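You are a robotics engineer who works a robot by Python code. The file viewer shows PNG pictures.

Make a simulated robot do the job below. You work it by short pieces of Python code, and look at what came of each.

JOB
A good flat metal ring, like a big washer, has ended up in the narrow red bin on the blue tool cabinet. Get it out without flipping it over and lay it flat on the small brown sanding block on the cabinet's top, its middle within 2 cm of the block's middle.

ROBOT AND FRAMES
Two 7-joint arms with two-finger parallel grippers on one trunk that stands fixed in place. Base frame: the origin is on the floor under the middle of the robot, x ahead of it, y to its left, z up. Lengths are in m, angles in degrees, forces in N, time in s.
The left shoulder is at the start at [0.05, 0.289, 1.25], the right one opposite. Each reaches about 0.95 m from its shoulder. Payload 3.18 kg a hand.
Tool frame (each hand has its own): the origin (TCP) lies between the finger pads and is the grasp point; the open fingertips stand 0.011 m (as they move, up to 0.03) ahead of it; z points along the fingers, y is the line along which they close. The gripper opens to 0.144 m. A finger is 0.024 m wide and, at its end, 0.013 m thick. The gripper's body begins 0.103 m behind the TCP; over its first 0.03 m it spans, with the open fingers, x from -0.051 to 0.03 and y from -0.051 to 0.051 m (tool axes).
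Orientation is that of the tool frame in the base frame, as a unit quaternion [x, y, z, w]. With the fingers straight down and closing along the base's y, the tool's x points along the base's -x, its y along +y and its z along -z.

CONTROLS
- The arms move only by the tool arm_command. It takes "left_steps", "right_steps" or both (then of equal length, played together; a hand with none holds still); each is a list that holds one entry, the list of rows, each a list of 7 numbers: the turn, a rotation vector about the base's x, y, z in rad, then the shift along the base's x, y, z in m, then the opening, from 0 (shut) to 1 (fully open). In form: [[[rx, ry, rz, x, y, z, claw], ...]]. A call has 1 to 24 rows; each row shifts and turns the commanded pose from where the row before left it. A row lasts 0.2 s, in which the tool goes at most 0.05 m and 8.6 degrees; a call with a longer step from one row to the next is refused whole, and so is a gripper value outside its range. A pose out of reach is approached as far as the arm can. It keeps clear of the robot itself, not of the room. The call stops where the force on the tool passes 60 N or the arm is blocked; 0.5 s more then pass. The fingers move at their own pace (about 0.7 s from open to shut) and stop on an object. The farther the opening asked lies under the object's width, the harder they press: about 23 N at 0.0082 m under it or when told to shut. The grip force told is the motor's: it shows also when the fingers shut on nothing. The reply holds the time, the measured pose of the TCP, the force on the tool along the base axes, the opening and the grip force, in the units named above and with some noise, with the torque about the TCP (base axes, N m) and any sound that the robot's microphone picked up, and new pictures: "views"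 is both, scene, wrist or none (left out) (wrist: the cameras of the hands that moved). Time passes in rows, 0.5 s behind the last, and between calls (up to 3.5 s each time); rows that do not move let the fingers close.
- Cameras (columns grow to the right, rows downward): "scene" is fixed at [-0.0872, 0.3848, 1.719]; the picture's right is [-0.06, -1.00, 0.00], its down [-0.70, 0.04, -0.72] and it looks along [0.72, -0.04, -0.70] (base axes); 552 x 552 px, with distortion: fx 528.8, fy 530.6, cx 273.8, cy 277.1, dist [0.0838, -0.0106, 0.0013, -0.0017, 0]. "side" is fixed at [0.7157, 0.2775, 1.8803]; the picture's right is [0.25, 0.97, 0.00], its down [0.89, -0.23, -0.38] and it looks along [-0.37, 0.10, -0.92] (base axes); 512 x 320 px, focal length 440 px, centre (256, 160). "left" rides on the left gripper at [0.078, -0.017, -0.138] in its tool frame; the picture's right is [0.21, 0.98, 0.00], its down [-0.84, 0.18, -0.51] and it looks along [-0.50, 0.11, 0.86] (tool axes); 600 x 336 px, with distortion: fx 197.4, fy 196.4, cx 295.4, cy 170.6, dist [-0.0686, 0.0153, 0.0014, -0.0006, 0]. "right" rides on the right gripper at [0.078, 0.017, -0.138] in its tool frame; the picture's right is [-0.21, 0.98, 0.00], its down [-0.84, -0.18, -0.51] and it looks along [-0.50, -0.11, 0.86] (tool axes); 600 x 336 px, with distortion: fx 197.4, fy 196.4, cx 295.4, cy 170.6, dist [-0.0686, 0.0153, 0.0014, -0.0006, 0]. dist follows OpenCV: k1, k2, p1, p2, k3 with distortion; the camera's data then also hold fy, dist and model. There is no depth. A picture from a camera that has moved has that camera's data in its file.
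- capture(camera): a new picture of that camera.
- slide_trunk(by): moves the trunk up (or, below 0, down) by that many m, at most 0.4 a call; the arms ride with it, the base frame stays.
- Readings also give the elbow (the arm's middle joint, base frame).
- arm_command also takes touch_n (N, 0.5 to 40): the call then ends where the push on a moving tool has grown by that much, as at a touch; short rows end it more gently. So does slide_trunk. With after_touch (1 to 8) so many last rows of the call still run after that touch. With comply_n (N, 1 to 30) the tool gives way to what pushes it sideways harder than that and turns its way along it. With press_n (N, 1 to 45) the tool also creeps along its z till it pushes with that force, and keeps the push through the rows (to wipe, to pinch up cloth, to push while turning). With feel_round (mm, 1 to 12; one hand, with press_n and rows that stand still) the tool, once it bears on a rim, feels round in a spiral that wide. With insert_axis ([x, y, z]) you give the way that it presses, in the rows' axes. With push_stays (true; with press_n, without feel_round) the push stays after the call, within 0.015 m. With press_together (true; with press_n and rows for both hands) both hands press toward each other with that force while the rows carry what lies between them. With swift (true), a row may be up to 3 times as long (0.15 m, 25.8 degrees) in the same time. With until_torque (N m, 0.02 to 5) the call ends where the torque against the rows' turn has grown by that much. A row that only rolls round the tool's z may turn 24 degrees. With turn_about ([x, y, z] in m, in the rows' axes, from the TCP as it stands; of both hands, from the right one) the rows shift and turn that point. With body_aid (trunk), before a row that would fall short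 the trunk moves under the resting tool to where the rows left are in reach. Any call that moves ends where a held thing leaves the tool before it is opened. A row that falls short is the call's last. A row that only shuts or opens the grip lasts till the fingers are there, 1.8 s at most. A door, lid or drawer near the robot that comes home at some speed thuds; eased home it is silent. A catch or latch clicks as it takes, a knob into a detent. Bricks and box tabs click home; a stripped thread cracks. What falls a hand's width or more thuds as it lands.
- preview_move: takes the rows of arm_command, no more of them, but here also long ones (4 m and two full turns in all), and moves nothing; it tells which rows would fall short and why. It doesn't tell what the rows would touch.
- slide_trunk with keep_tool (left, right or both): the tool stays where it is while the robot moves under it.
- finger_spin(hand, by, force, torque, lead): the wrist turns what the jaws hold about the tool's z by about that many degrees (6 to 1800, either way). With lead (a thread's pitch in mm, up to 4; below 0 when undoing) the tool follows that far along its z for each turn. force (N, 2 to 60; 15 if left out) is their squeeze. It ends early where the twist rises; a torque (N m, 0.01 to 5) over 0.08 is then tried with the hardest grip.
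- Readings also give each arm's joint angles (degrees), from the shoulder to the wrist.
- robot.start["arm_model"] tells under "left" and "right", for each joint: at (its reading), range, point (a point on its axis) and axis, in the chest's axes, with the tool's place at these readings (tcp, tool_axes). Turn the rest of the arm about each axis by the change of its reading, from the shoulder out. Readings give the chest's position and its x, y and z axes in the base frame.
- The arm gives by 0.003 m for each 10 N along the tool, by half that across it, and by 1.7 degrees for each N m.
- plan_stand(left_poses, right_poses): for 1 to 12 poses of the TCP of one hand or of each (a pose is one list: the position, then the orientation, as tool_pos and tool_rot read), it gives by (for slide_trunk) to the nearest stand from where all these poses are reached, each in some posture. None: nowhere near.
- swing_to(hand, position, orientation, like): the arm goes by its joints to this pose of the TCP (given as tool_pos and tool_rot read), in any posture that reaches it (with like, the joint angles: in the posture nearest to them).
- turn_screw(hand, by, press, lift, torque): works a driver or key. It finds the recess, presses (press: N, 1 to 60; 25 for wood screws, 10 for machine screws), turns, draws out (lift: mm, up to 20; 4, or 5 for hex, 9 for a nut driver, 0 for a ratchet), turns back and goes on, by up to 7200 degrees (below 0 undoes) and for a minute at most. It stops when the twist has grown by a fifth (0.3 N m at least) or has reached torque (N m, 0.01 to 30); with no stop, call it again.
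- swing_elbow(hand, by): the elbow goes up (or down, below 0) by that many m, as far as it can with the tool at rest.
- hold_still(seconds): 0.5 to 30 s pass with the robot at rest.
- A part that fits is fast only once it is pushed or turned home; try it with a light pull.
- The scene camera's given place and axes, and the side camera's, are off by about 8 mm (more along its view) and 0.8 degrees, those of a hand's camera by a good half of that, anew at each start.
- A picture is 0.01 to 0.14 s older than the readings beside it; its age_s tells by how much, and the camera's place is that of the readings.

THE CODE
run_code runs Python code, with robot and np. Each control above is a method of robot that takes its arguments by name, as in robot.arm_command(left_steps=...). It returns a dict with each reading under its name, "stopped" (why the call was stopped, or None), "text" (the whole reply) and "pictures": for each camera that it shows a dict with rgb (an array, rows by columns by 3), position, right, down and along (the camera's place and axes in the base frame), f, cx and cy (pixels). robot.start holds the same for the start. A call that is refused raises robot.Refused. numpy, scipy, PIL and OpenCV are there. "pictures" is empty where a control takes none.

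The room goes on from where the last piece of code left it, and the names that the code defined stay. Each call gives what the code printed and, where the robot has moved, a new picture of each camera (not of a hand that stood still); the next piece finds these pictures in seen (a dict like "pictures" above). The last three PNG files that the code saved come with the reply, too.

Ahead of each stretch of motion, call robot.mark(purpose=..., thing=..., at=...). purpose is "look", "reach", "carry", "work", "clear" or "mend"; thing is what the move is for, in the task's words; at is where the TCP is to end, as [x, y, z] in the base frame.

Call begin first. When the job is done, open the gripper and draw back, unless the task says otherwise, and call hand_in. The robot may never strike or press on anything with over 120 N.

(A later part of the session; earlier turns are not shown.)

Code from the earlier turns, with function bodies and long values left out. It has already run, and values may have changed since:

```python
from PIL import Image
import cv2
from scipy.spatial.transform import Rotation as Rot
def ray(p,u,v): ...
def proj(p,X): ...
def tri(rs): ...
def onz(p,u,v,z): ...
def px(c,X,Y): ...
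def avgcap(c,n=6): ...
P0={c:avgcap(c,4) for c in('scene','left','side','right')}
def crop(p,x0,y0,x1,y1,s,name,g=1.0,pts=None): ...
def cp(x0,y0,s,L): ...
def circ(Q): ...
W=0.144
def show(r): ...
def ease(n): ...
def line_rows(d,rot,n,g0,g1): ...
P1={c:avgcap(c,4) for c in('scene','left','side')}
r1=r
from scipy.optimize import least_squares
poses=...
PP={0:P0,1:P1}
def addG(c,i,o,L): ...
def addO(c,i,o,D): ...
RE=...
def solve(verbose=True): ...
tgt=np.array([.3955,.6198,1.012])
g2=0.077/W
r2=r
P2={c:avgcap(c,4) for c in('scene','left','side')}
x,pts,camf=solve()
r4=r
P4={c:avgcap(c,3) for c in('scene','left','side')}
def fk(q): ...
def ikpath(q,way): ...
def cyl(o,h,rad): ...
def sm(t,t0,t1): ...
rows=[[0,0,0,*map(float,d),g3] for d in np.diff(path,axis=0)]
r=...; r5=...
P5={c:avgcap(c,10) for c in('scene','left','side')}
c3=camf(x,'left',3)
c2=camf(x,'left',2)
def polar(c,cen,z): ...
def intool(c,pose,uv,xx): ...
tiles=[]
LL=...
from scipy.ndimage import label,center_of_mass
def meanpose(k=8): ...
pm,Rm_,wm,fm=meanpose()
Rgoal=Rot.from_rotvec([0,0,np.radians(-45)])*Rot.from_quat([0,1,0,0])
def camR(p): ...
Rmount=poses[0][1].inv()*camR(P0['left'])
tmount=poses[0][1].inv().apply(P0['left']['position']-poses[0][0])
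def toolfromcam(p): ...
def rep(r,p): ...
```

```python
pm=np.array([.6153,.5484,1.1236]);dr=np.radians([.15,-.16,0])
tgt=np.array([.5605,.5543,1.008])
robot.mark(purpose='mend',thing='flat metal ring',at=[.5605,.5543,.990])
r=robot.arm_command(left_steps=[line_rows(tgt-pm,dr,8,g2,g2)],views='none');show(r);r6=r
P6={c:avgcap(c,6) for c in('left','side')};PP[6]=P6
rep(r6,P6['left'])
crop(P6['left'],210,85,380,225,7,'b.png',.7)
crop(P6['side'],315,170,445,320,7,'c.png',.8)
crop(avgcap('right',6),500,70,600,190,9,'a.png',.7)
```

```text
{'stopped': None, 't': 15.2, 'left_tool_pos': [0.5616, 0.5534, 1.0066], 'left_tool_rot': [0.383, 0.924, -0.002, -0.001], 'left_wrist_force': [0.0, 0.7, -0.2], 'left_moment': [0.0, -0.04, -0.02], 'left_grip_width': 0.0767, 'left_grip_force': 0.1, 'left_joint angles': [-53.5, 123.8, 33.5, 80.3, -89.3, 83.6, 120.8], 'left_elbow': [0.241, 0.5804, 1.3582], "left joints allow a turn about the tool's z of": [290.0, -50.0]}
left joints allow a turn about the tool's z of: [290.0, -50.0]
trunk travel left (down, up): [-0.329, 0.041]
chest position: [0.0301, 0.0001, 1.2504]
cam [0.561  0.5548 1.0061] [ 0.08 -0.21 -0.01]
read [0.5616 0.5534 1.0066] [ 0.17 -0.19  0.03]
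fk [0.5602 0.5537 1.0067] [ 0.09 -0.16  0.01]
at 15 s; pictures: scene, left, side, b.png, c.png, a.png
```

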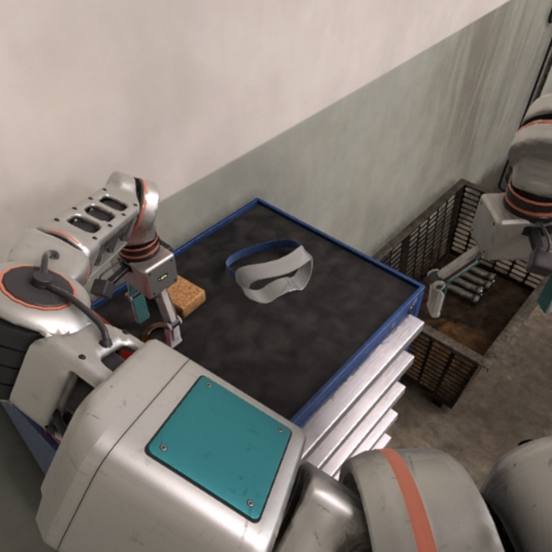

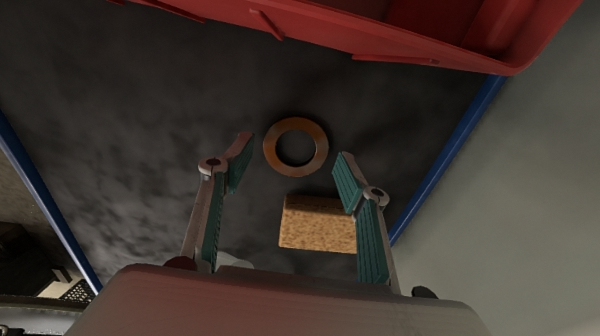

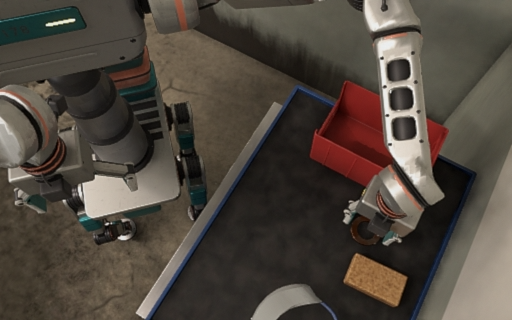

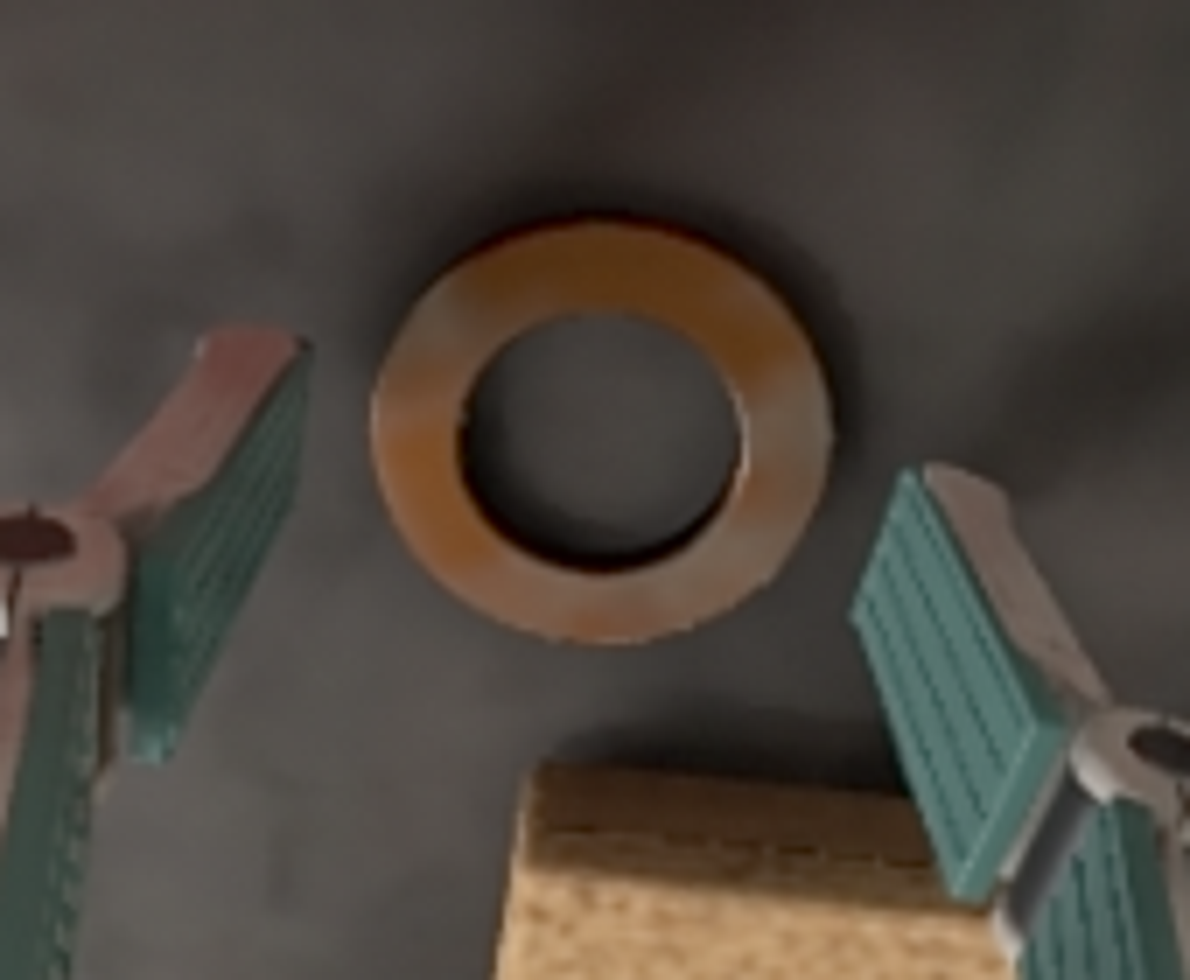

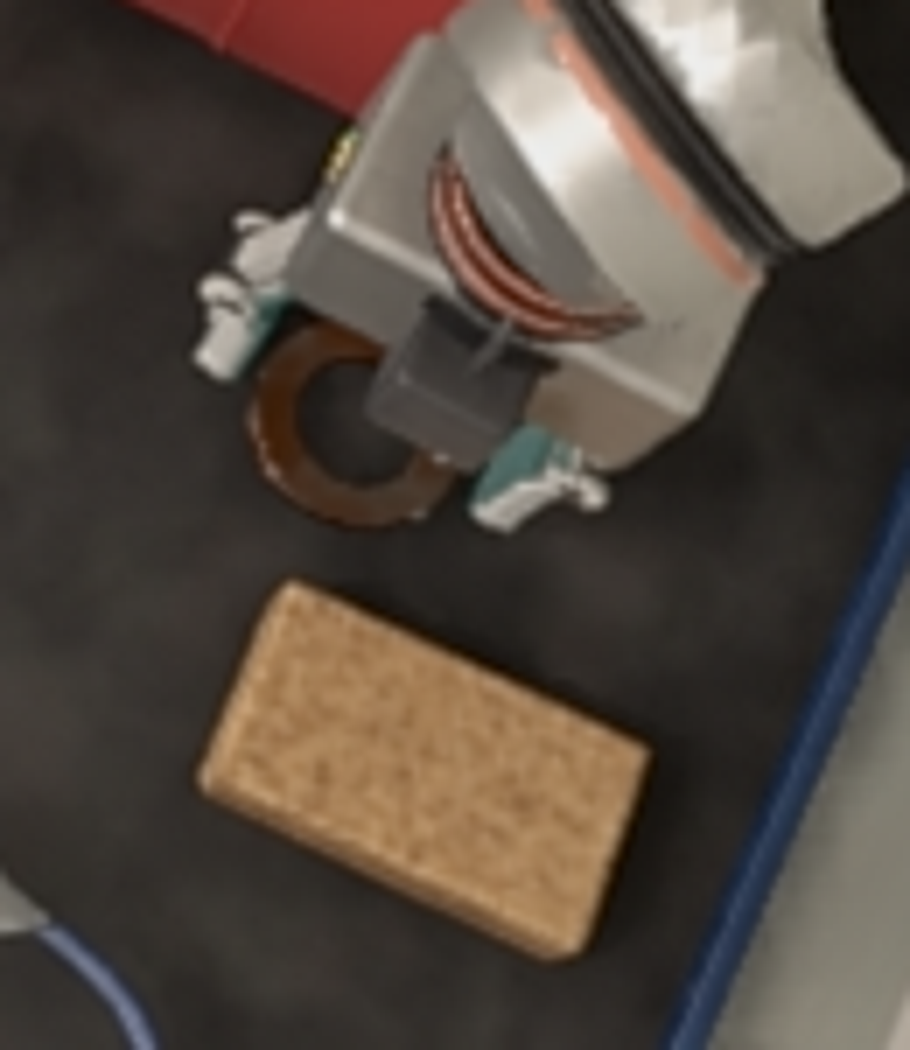

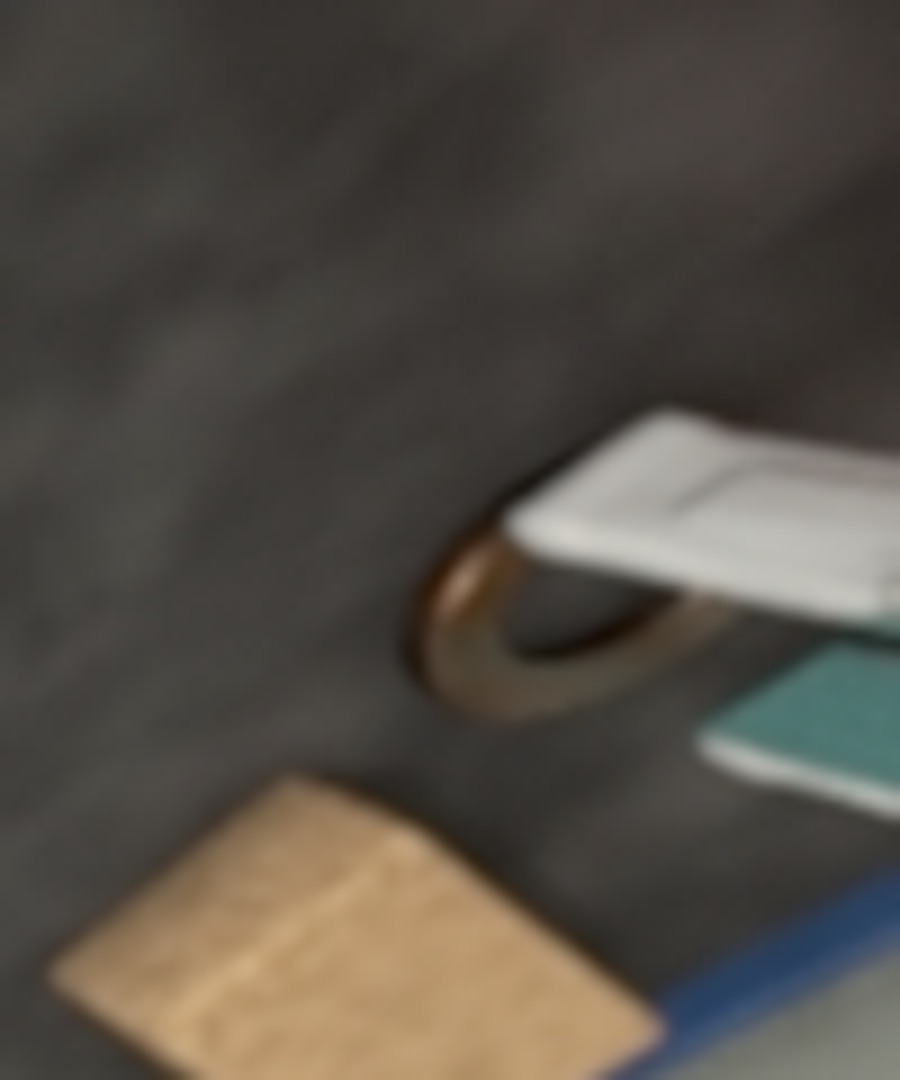

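```python
def toolray(uv):
    o,d=ray(c2,*uv);return poses[2][1].inv().apply(o-toolfromcam(P2['left'])[0]),toolfromcam(P2['left'])[1].inv().apply(d)
def ringtool(L,D=.0634):
    rs=[toolray(q) for q in L]
    def f(v): return [np.linalg.norm((o+d*(v[2]-o[2])/d[2])[:2]-v[:2])-D/2 for o,d in rs]
    s=least_squares(f,[0,0,.03]);return s.x.round(4),np.std(s.fun).round(4)
print('P2',ringtool(RE[-1][2]))
print('P4',ringtool(cp(210,85,7,[(600,254),(720,283),(810,360),(848,470),(825,570),(750,657),(600,702),(480,677),(390,590),(355,480),(385,370),(470,290)])))
print('P6',ringtool(cp(210,85,7,[(600,220),(715,249),(800,325),(832,430),(810,525),(745,602),(605,646),(490,618),(405,540),(372,435),(402,328),(490,250)])))
for q in cp(210,85,7,[(312,346),(297,502),(906,468),(853,615)]):
    o,d=toolray(q);yy=np.sign(d[1]-.1)*.0385;print((o+d*(yy-o[1])/d[1]).round(4),(o+d*(.0272-o[2])/d[2]).round(4))
```

```text
P2 (array([-0.    ,  0.0017,  0.0432]), np.float64(0.0003))
P4 (array([0.0003, 0.0005, 0.0239]), np.float64(0.0003))
P6 (array([0.0004, 0.0007, 0.0386]), np.float64(0.0002))
[ 0.012  -0.0385  0.0267] [ 0.0118 -0.0386  0.0272]
[-0.012  -0.0385  0.0305] [-0.0103 -0.0381  0.0272]
[0.0115 0.0385 0.0275] [0.0116 0.0384 0.0272]
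[-0.0113  0.0385  0.0272] [-0.0113  0.0385  0.0272]
at 15 s; pictures: none, as the robot has not moved
```

```python
robot.mark(purpose='mend',thing='flat metal ring',at=[.561,.5545,.990])
dz=[.004,.005,.003,.002]+[.0012]*8
r=robot.arm_command(left_steps=[[[0,0,0,0,0,-d,g2] for d in dz]],touch_n=3,views='none')
show(r);r7=r;print(fk(r['left_joint angles'])[0])
if r['stopped'] and .986<r['left_tool_pos'][2]<.9925:
    g3=0.045/W
    r=robot.arm_command(left_steps=[[[0,0,0,0,0,.0004,.069/W],[0,0,0,0,0,.0002,.061/W],[0,0,0,0,0,0,.053/W],[0,0,0,0,0,0,g3],[0,0,0,0,0,0,g3]]],views='none')
    show(r);r8=r
    P8={c:avgcap(c,6) for c in('left','side')};rep(r8,P8['left'])
    crop(P8['left'],210,85,380,225,7,'b.png',.7)
```

```text
{'stopped': "stopped in row 12 (left hand): the force on the tool changed by as much as was asked; the commanded pose now lies on the row's line, as far along as the tool got", 't': 18.1, 'left_tool_pos': [0.5598, 0.5532, 0.9878], 'left_tool_rot': [0.383, 0.924, -0.001, 0.0], 'left_wrist_force': [-0.3, 1.0, 0.3], 'left_moment': [0.0, -0.03, 0.01], 'left_grip_width': 0.0767, 'left_grip_force': 0.3, 'left_joint angles': [-55.4, 123.7, 33.5, 80.5, -88.8, 80.9, 122.1], 'left_elbow': [0.2439, 0.5829, 1.3499], "left joints allow a turn about the tool's z of": [290.0, -50.0]}
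left joints allow a turn about the tool's z of: [290.0, -50.0]
trunk travel left (down, up): [-0.329, 0.041]
chest position: [0.0301, 0.0, 1.2503]
stopped in row 12 (left hand): the force on the tool changed by as much as was asked; the commanded pose now lies on the row's line, as far along as the tool got
[0.56036301 0.55327311 0.98898512]
{'stopped': None, 't': 19.7, 'left_tool_pos': [0.5602, 0.5525, 0.9894], 'left_tool_rot': [0.383, 0.924, 0.0, 0.0], 'left_wrist_force': [0.4, -0.1, 2.9], 'left_mean force': [1.07, 0.56, 2.65], 'left_moment': [-0.04, -0.03, -0.01], 'left_grip_width': 0.0628, 'left_grip_force': 22.7, 'left_joint angles': [-55.2, 123.7, 33.4, 80.7, -88.9, 80.9, 122.2], 'left_elbow': [0.2423, 0.5828, 1.3507], "left joints allow a turn about the tool's z of": [290.0, -50.0]}
left joints allow a turn about the tool's z of: [290.0, -50.0]
trunk travel left (down, up): [-0.329, 0.041]
chest position: [0.03, -0.0001, 1.2504]
cam [0.5597 0.5532 0.9895] [ 0.04 -0.02  0.17]
read [0.5602 0.5525 0.9894] [0.   0.   0.03]
fk [0.5602 0.5529 0.9897] [0.03 0.08 0.04]
at 20 s; pictures: scene, left, side, b.png
```

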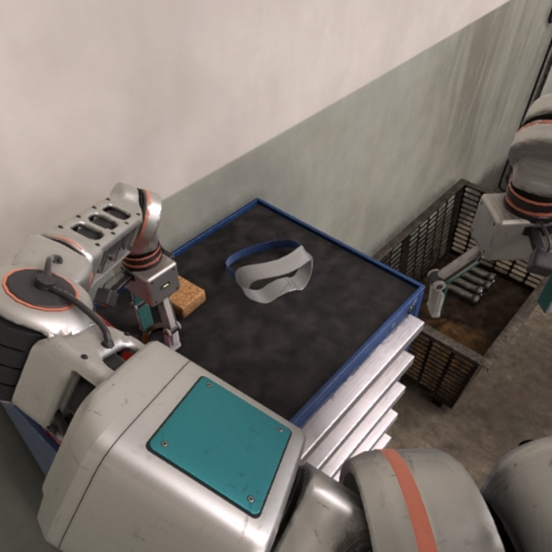

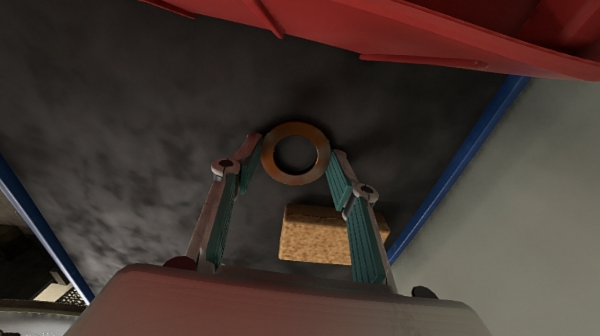

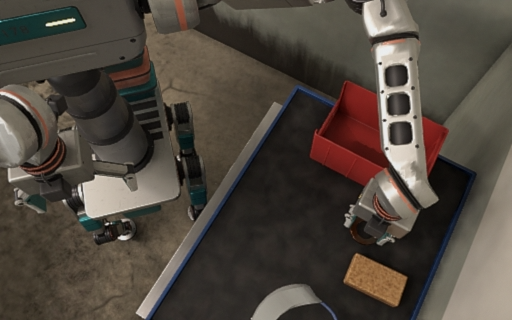

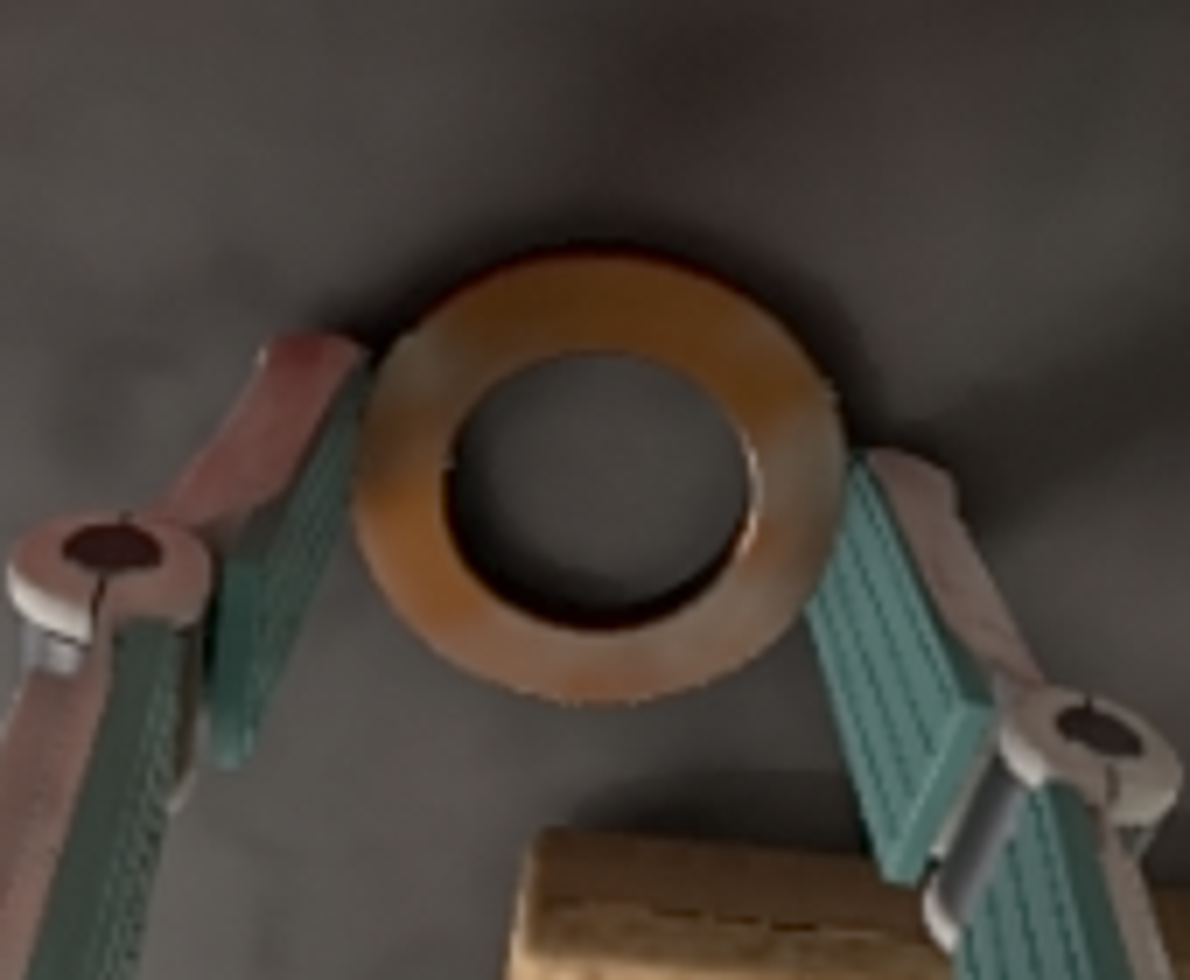

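```python
robot.mark(purpose='carry',thing='flat metal ring',at=[.6597,.534,1.018])
r=robot.arm_command(left_steps=[line_rows([0,0,.042],[0,0,0],6,g3,g3)],views='none');show(r);r9=r
P9={c:avgcap(c,6) for c in('left',)};rep(r9,P9['left'])
crop(P9['left'],210,85,380,225,7,'b.png',.7)
```

```text
{'stopped': None, 't': 21.4, 'left_tool_pos': [0.5605, 0.5547, 1.0295], 'left_tool_rot': [0.383, 0.924, 0.0, 0.0], 'left_wrist_force': [-0.3, -0.5, -0.6], 'left_moment': [-0.04, 0.0, -0.04], 'left_grip_width': 0.0628, 'left_grip_force': 22.4, 'left_joint angles': [-50.3, 124.6, 32.0, 79.9, -88.6, 85.7, 119.3], 'left_elbow': [0.2365, 0.5773, 1.3687], "left joints allow a turn about the tool's z of": [290.0, -50.0]}
left joints allow a turn about the tool's z of: [290.0, -50.0]
trunk travel left (down, up): [-0.329, 0.041]
chest position: [0.0303, 0.0001, 1.2503]
cam [0.562  0.5545 1.0297] [ 0.02 -0.04  0.02]
read [0.5605 0.5547 1.0295] [0.   0.   0.03]
fk [0.5617 0.5549 1.0305] [-0.03  0.12  0.  ]
at 21 s; pictures: scene, left, side, b.png
```

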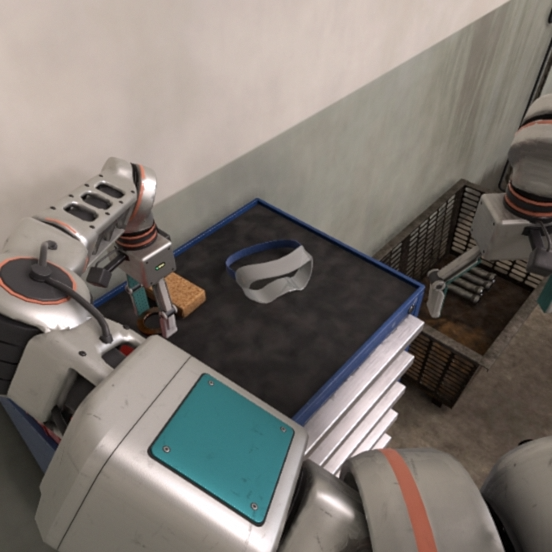

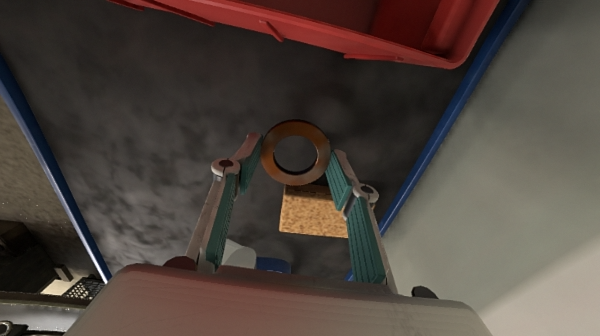

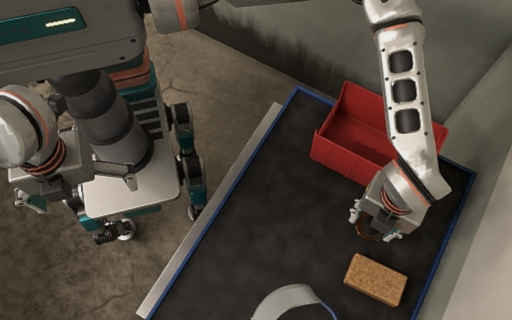

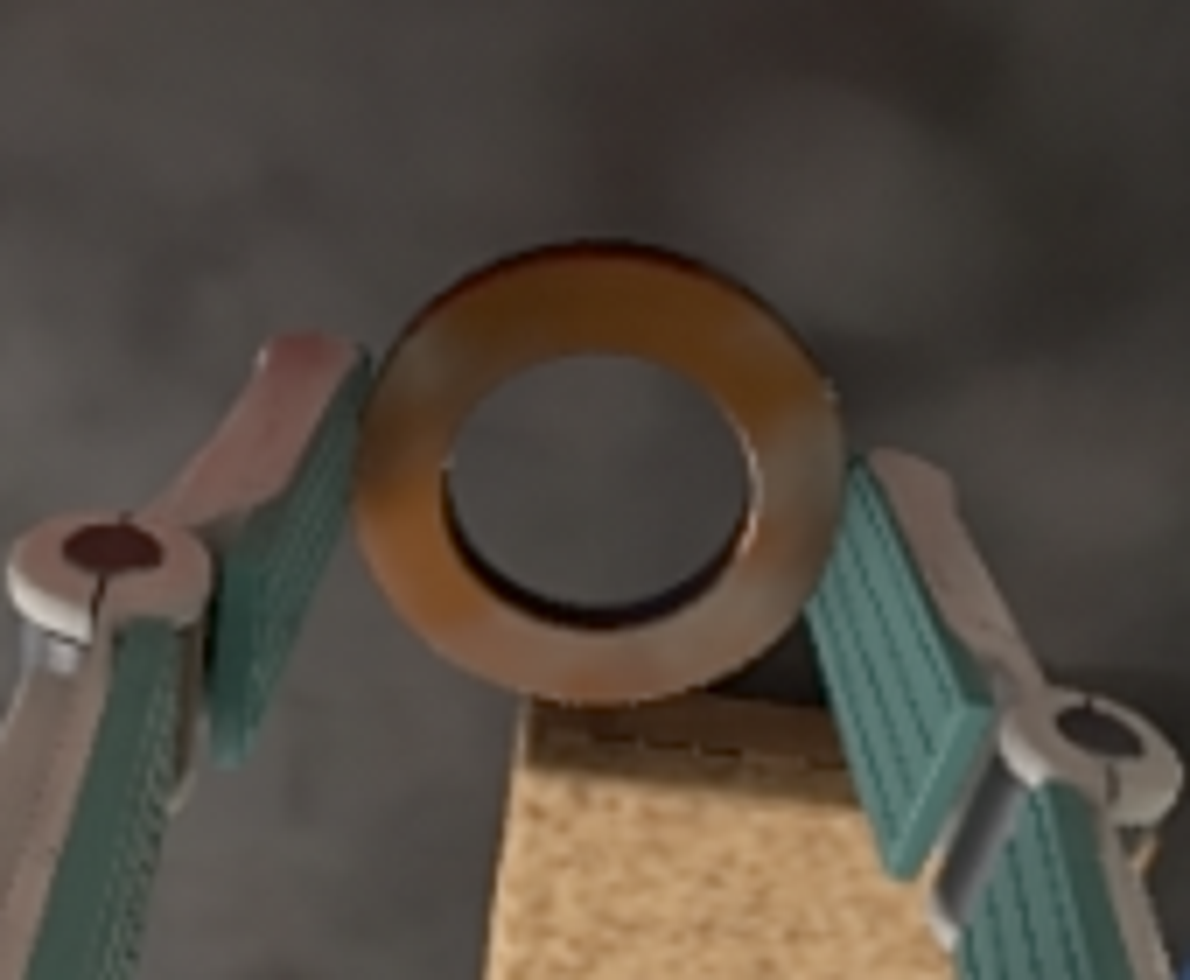

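```python
p0=np.array([.5614,.5547,1.030]);pe=np.array([.6597,.5340,1.028])
N=9
path=np.array([p0+(pe-p0)*sm(k,0,N)+np.array([0,0,.003*np.sin(np.pi*k/N)]) for k in range(N+1)])
rows=[[0,0,0,*map(float,d),g3] for d in np.diff(path,axis=0)]
pv=robot.preview_move(left_steps=[rows+[[0,0,0,0,0,-.015,g3]]])['text'];print(pv)
if 'every row is in reach' in pv:
    robot.mark(purpose='carry',thing='flat metal ring',at=[.6597,.534,1.018])
    r=robot.arm_command(left_steps=[rows],views='none');show(r);r10=r
    P10={c:avgcap(c,5) for c in('left','side')};PP[10]=P10;rep(r10,P10['left'])
    crop(P10['left'],210,85,380,225,7,'b.png',.8)
    crop(P10['side'],315,200,445,320,8,'c.png',.8)
```

```text
every row is in reach
{'stopped': None, 't': 23.7, 'left_tool_pos': [0.6565, 0.5315, 1.0276], 'left_tool_rot': [0.383, 0.924, -0.001, 0.0], 'left_wrist_force': [-0.2, 0.1, -1.6], 'left_moment': [-0.02, -0.02, 0.01], 'left_grip_width': 0.0628, 'left_grip_force': 22.6, 'left_joint angles': [-65.8, 140.7, 37.3, 52.7, -78.0, 89.2, 108.0], 'left_elbow': [0.3332, 0.504, 1.3491], "left joints allow a turn about the tool's z of": [280.0, -60.0]}
left joints allow a turn about the tool's z of: [280.0, -60.0]
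trunk travel left (down, up): [-0.329, 0.041]
chest position: [0.0302, 0.0001, 1.2504]
cam [0.6583 0.5336 1.0276] [0.06 0.04 0.07]
read [0.6565 0.5315 1.0276] [ 0.11 -0.04  0.03]
fk [0.6576 0.5324 1.0283] [0.09 0.05 0.08]
at 24 s; pictures: scene, left, side, b.png, c.png
```

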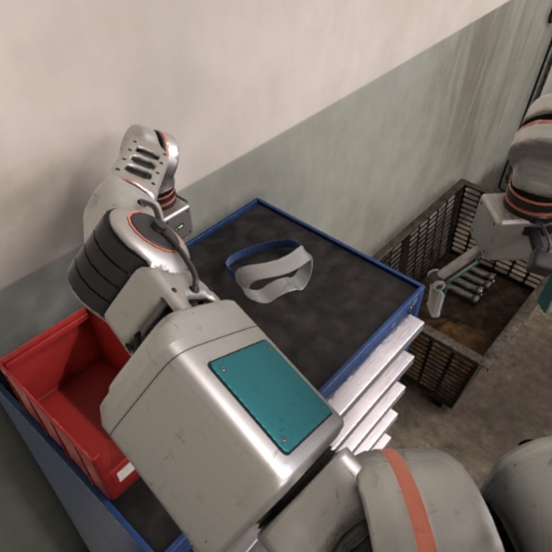

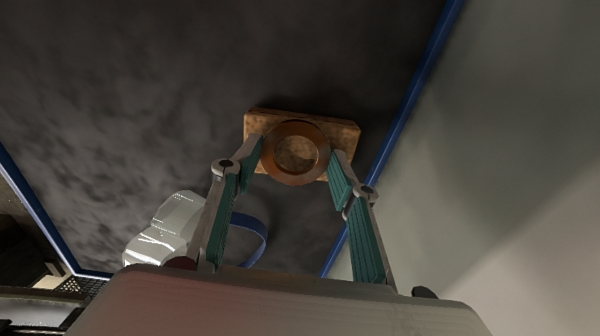

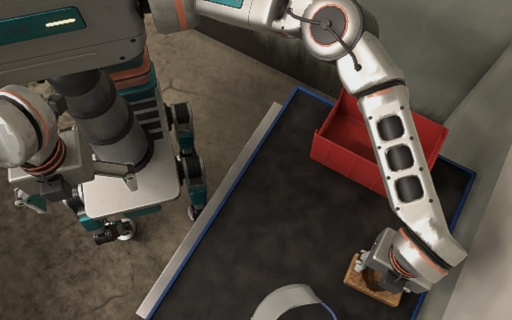

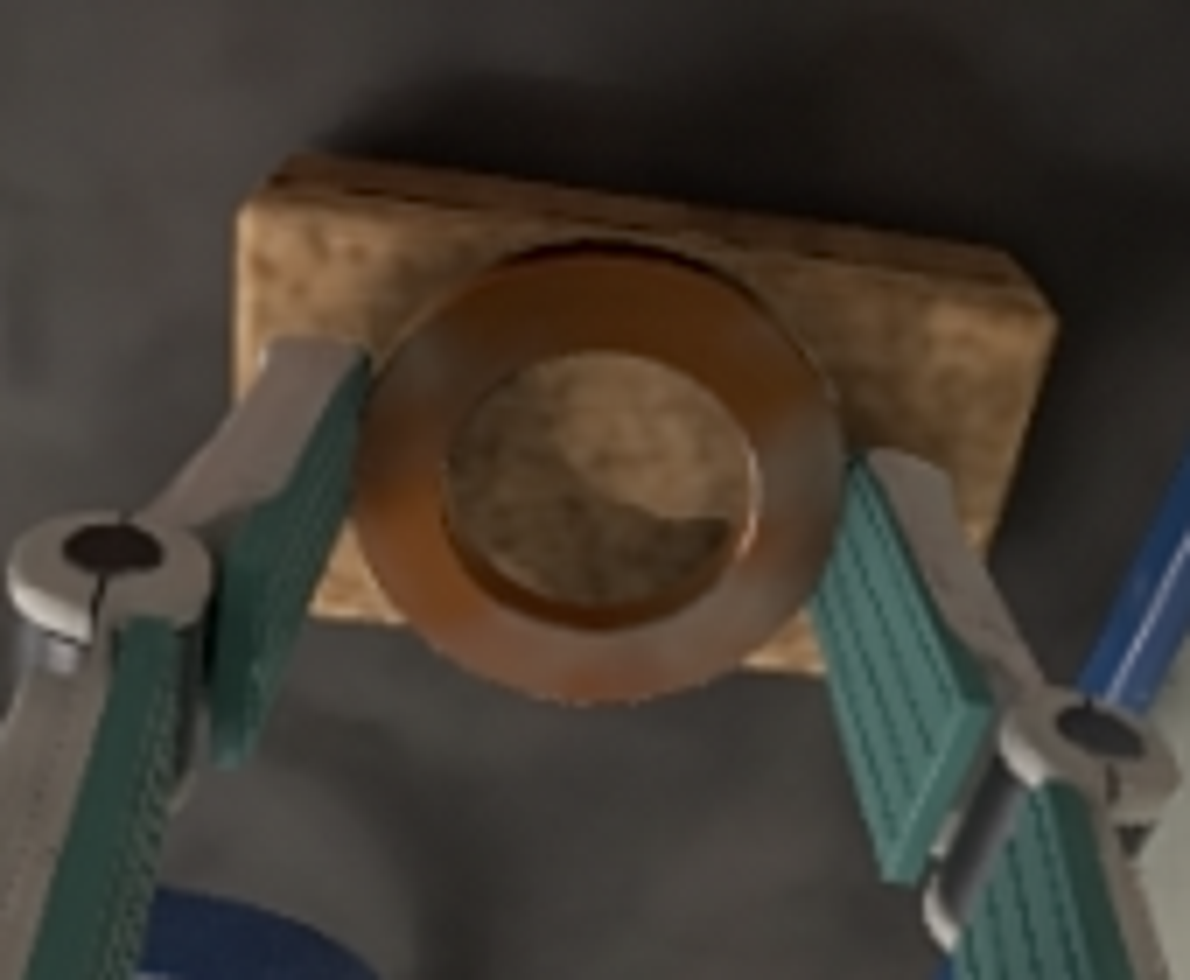

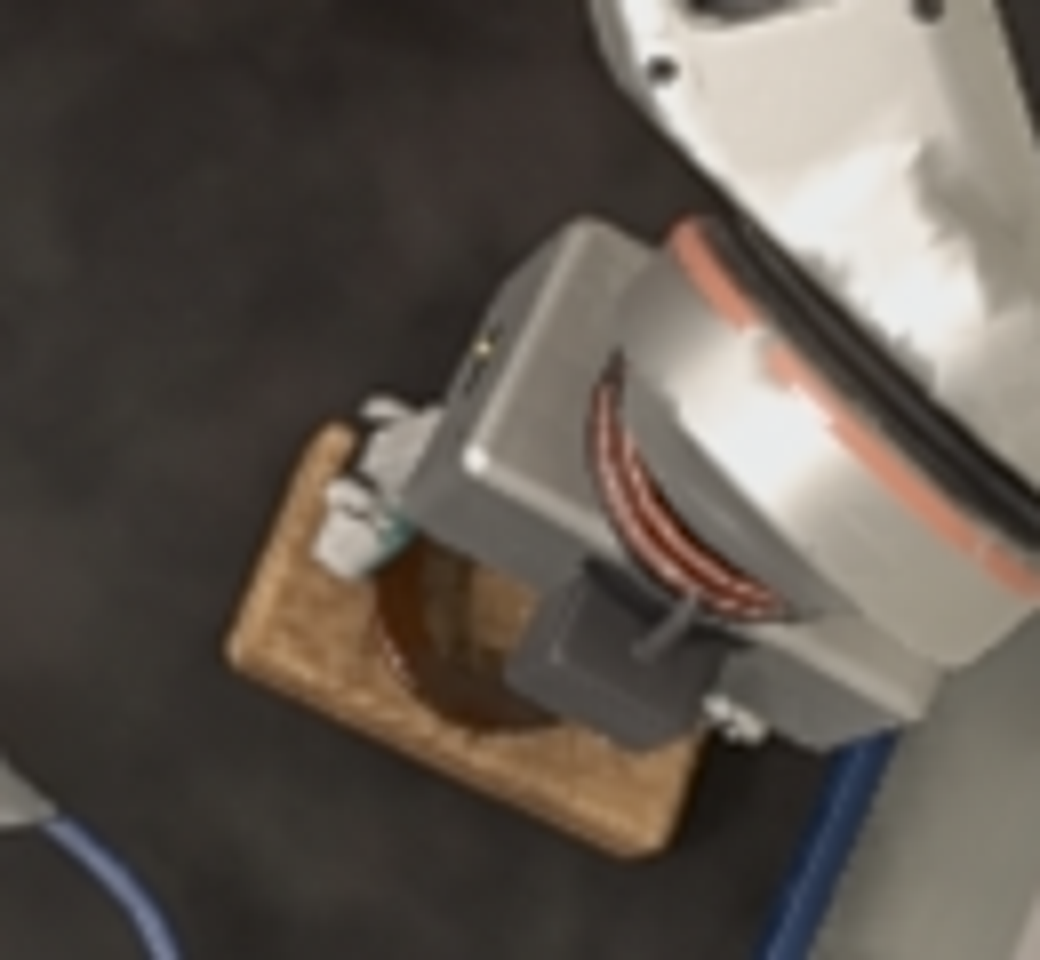

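```python
Q=[]
for q in cp(210,85,7,[(237,200),(1060,315),(320,616),(815,671)]):
    o,d=toolray(q);Q.append(o+d*(.0385-o[2])/d[2])
Q=np.array(Q);u=Q[1]-Q[0];u/=np.linalg.norm(u);v=np.array([-u[1],u[0],0])
wd=np.mean((Q[2:]-Q[0])@v);cb=(Q[0]+Q[1])/2+v*wd/2
offb=Rgoal.apply([cb[0],cb[1]-.0005,0]);print(Q.round(4),wd,cb,offb)
assert np.linalg.norm(offb)<.008
robot.mark(purpose='carry',thing='flat metal ring',at=[.6577+offb[0],.5325+offb[1],1.018])
rows=[[0,0,0,float(offb[0]/2),float(offb[1]/2),-.0025,g3]]*2+[[0,0,0,0,0,-.0012,g3]]*10
r=robot.arm_command(left_steps=[rows],touch_n=3,views='none');show(r);r11=r
P11={c:avgcap(c,5) for c in('left','side')};rep(r11,P11['left'])
crop(P11['left'],210,85,380,225,7,'b.png',.8)
```

```text
[[ 0.0246 -0.0516  0.0385]
 [ 0.0327  0.055   0.0385]
 [-0.0345 -0.0343  0.0385]
 [-0.0283  0.0397  0.0385]] 0.059921947865620634 [-0.00124665  0.00393586  0.0385    ] [0.00331103 0.00154801 0.        ]
{'stopped': "stopped in row 8 (left hand): the force on the tool changed by as much as was asked; the commanded pose now lies on the row's line, as far along as the tool got", 't': 25.8, 'left_tool_pos': [0.6614, 0.5353, 1.0189], 'left_tool_rot': [0.383, 0.924, 0.0, 0.0], 'left_wrist_force': [-0.2, 0.0, -0.6], 'left_moment': [0.01, 0.02, -0.01], 'left_grip_width': 0.0628, 'left_grip_force': 22.5, 'left_joint angles': [-66.1, 142.8, 32.8, 50.6, -72.4, 87.1, 106.5], 'left_elbow': [0.3362, 0.4941, 1.3457], "left joints allow a turn about the tool's z of": [280.0, -60.0]}
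left joints allow a turn about the tool's z of: [280.0, -60.0]
trunk travel left (down, up): [-0.329, 0.041]
chest position: [0.0307, 0.0001, 1.2485]
stopped in row 8 (left hand): the force on the tool changed by as much as was asked; the commanded pose now lies on the row's line, as far along as the tool got
cam [0.6626 0.5349 1.0188] [ 0.11 -0.03  0.  ]
read [0.6614 0.5353 1.0189] [0.   0.   0.03]
fk [0.662 0.535 1.021] [0.06 0.1  0.04]
at 26 s; pictures: scene, left, side, b.png
```

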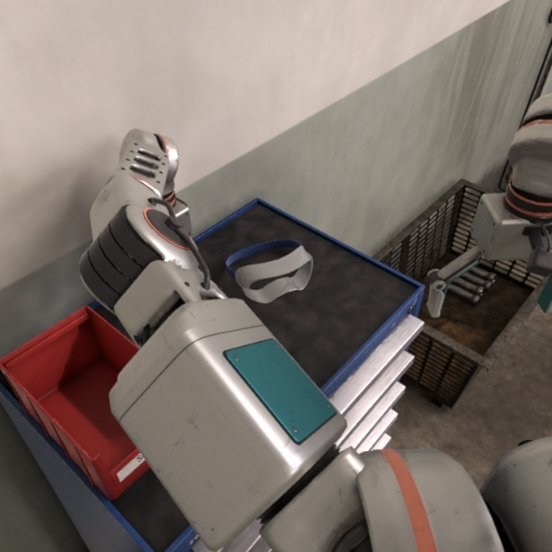

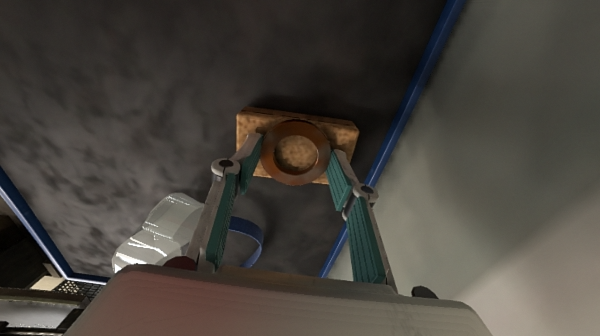

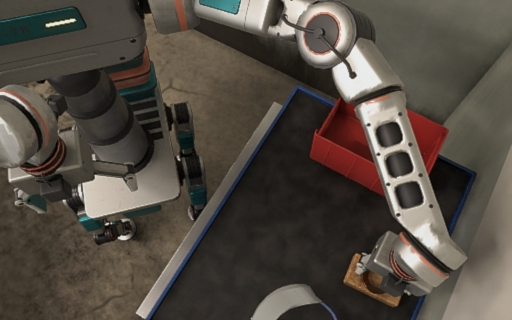

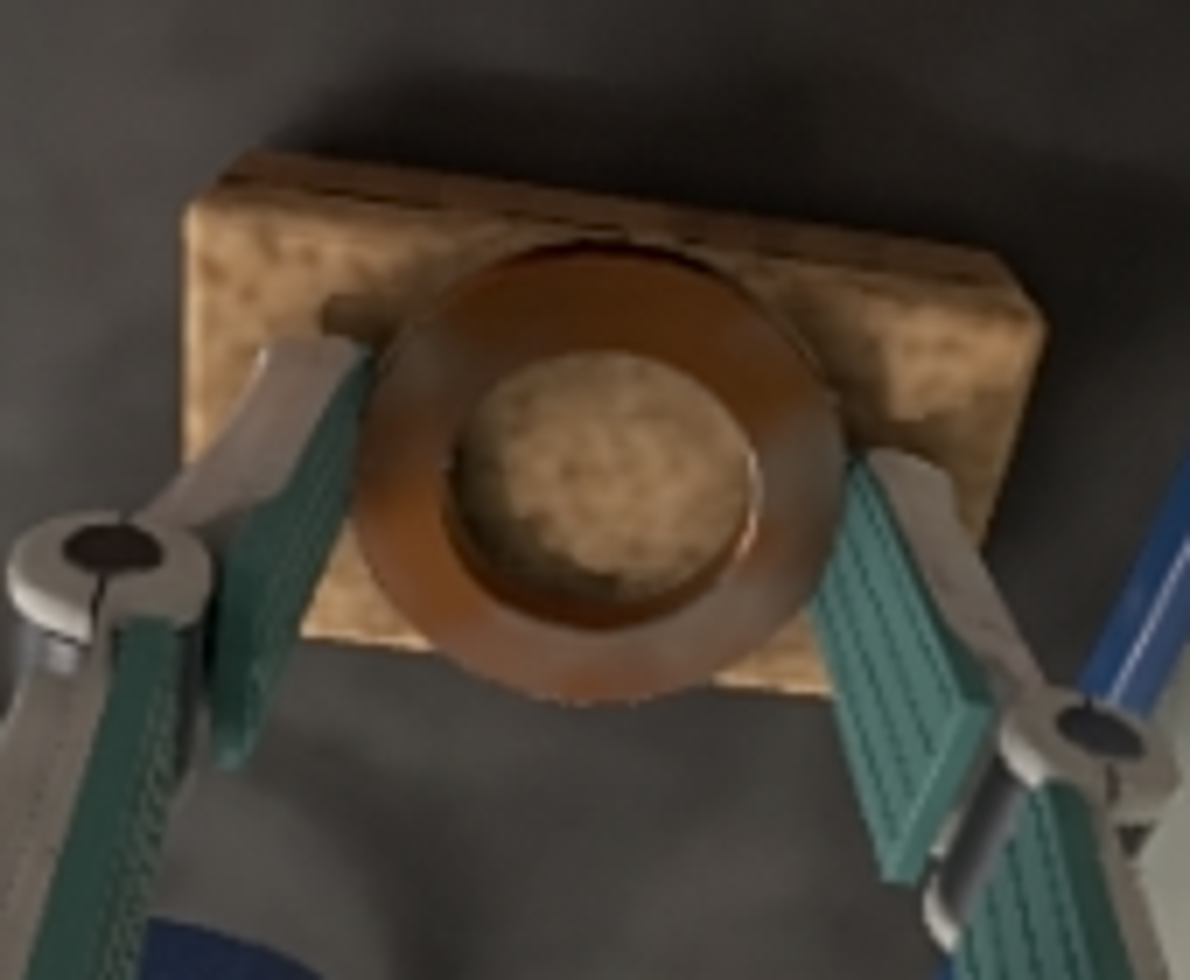

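```python
g4=.082/W
p0=np.array([.662,.535,1.019]);pe=np.array([.56,.51,1.18])
path=np.array([np.r_[p0[:2]+(pe[:2]-p0[:2])*sm(k,3,10),p0[2]+(pe[2]-p0[2])*sm(k,0,10)] for k in range(11)])
rows=[[0,0,0,0,0,0,g4],[0,0,0,0,0,0,g4]]+[[0,0,0,*map(float,d),g4] for d in np.diff(path,axis=0)]
pv=robot.preview_move(left_steps=[rows])['text'];print(pv)
if 'every row is in reach' in pv:
    robot.mark(purpose='clear',thing='flat metal ring',at=pe.tolist())
    r=robot.arm_command(left_steps=[rows],views='none');show(r);r12=r
    P12={c:avgcap(c,6) for c in('left','side','scene')};PP[12]=P12
    crop(P12['left'],230,90,400,220,7,'b.png',.8)
    crop(P12['side'],335,245,415,315,14,'c.png',.8)
```

```text
every row is in reach
{'stopped': None, 't': 29.0, 'left_tool_pos': [0.561, 0.5101, 1.1799], 'left_tool_rot': [0.383, 0.924, 0.0, 0.001], 'left_wrist_force': [-0.4, -0.4, 0.0], 'left_moment': [0.03, 0.0, -0.01], 'left_grip_width': 0.0823, 'left_grip_force': 0.1, 'left_joint angles': [-33.9, 135.8, 24.2, 77.5, -80.0, 98.6, 112.8], 'left_elbow': [0.2249, 0.5344, 1.4608], "left joints allow a turn about the tool's z of": [280.0, -60.0]}
left joints allow a turn about the tool's z of: [280.0, -60.0]
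trunk travel left (down, up): [-0.329, 0.041]
chest position: [0.0297, -0.0007, 1.2503]
at 29 s; pictures: scene, left, side, b.png, c.png
```

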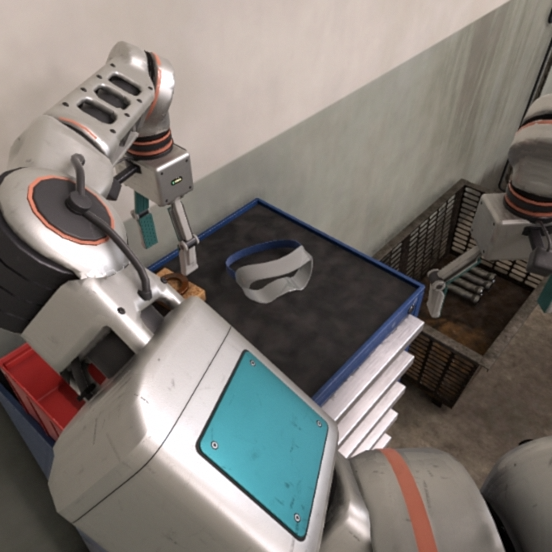

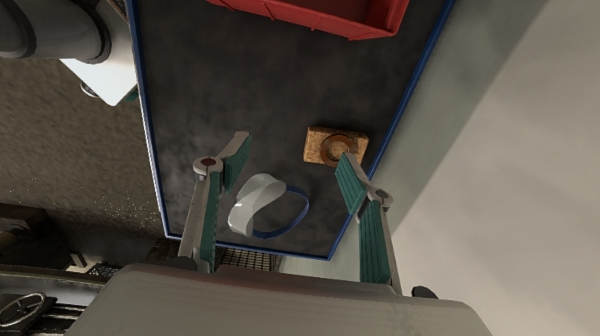

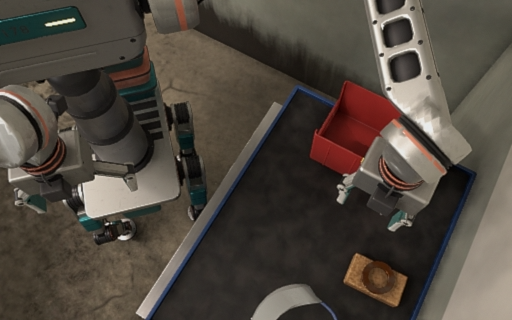

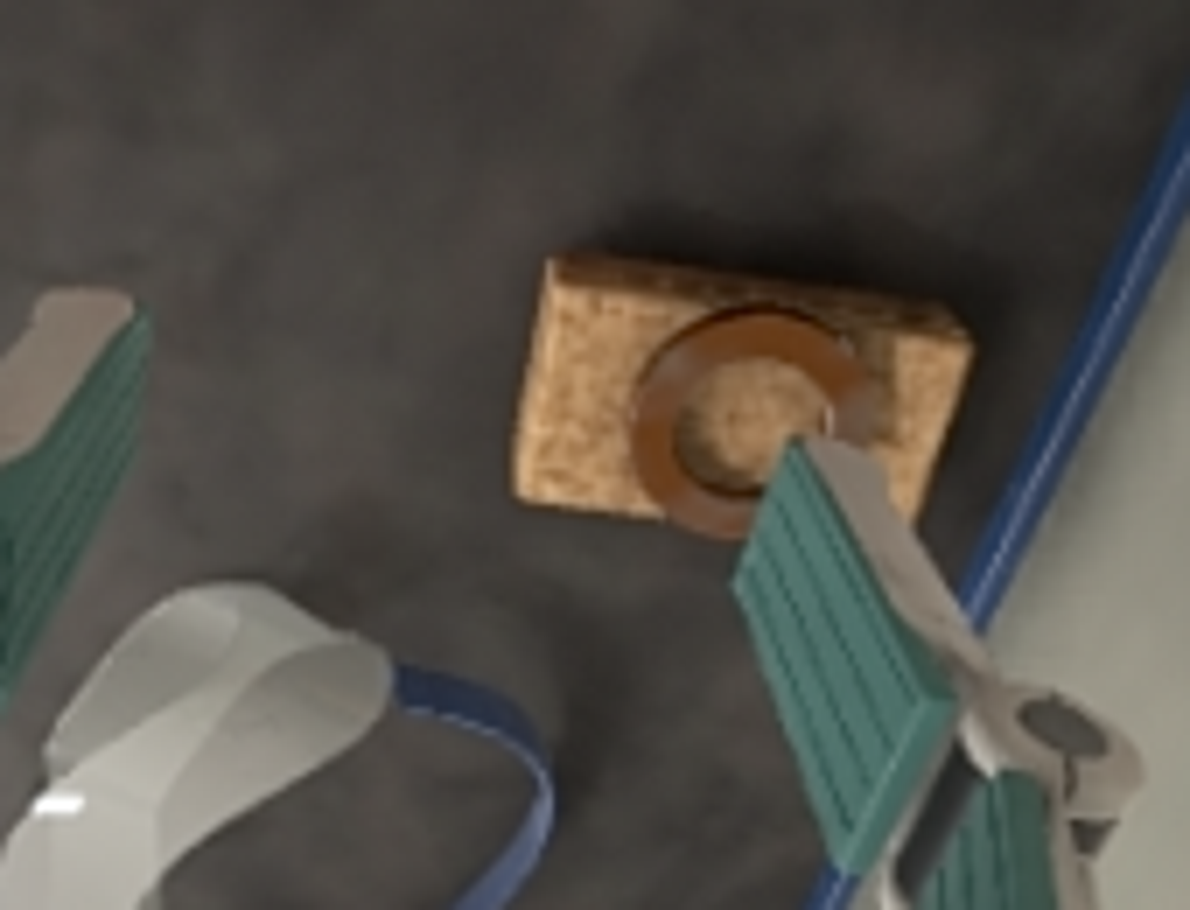

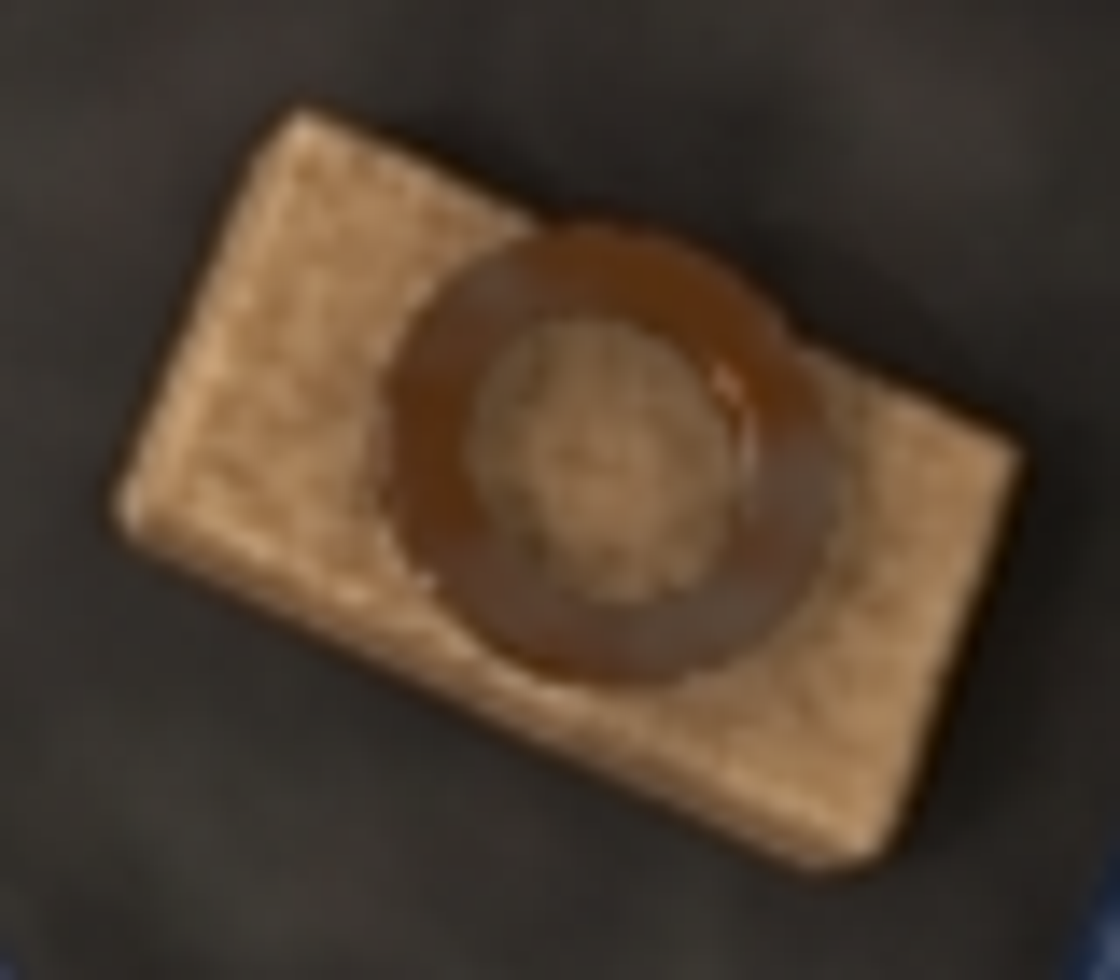

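```python
cs=camf(x,'side',12)
rc=circ([onz(cs,*q,.995) for q in cp(335,245,14,[(600,220),(750,285),(838,470),(790,615),(630,690),(470,628),(385,450),(440,285)])])
bc=np.mean([onz(cs,*q,.9895) for q in cp(335,245,14,[(873,850),(1026,450),(302,106),(140,492)])],0)
print(rc,bc,np.linalg.norm(rc[0]-bc[:2]))
```

```text
(array([0.6579, 0.5378]), np.float64(0.0637), np.float64(0.0003)) [0.65886909 0.53482209 0.9895    ] 0.0031316271122510033
at 29 s; pictures: none, as the robot has not moved
```

Request:
hand_in()

```text
Handed in.
```

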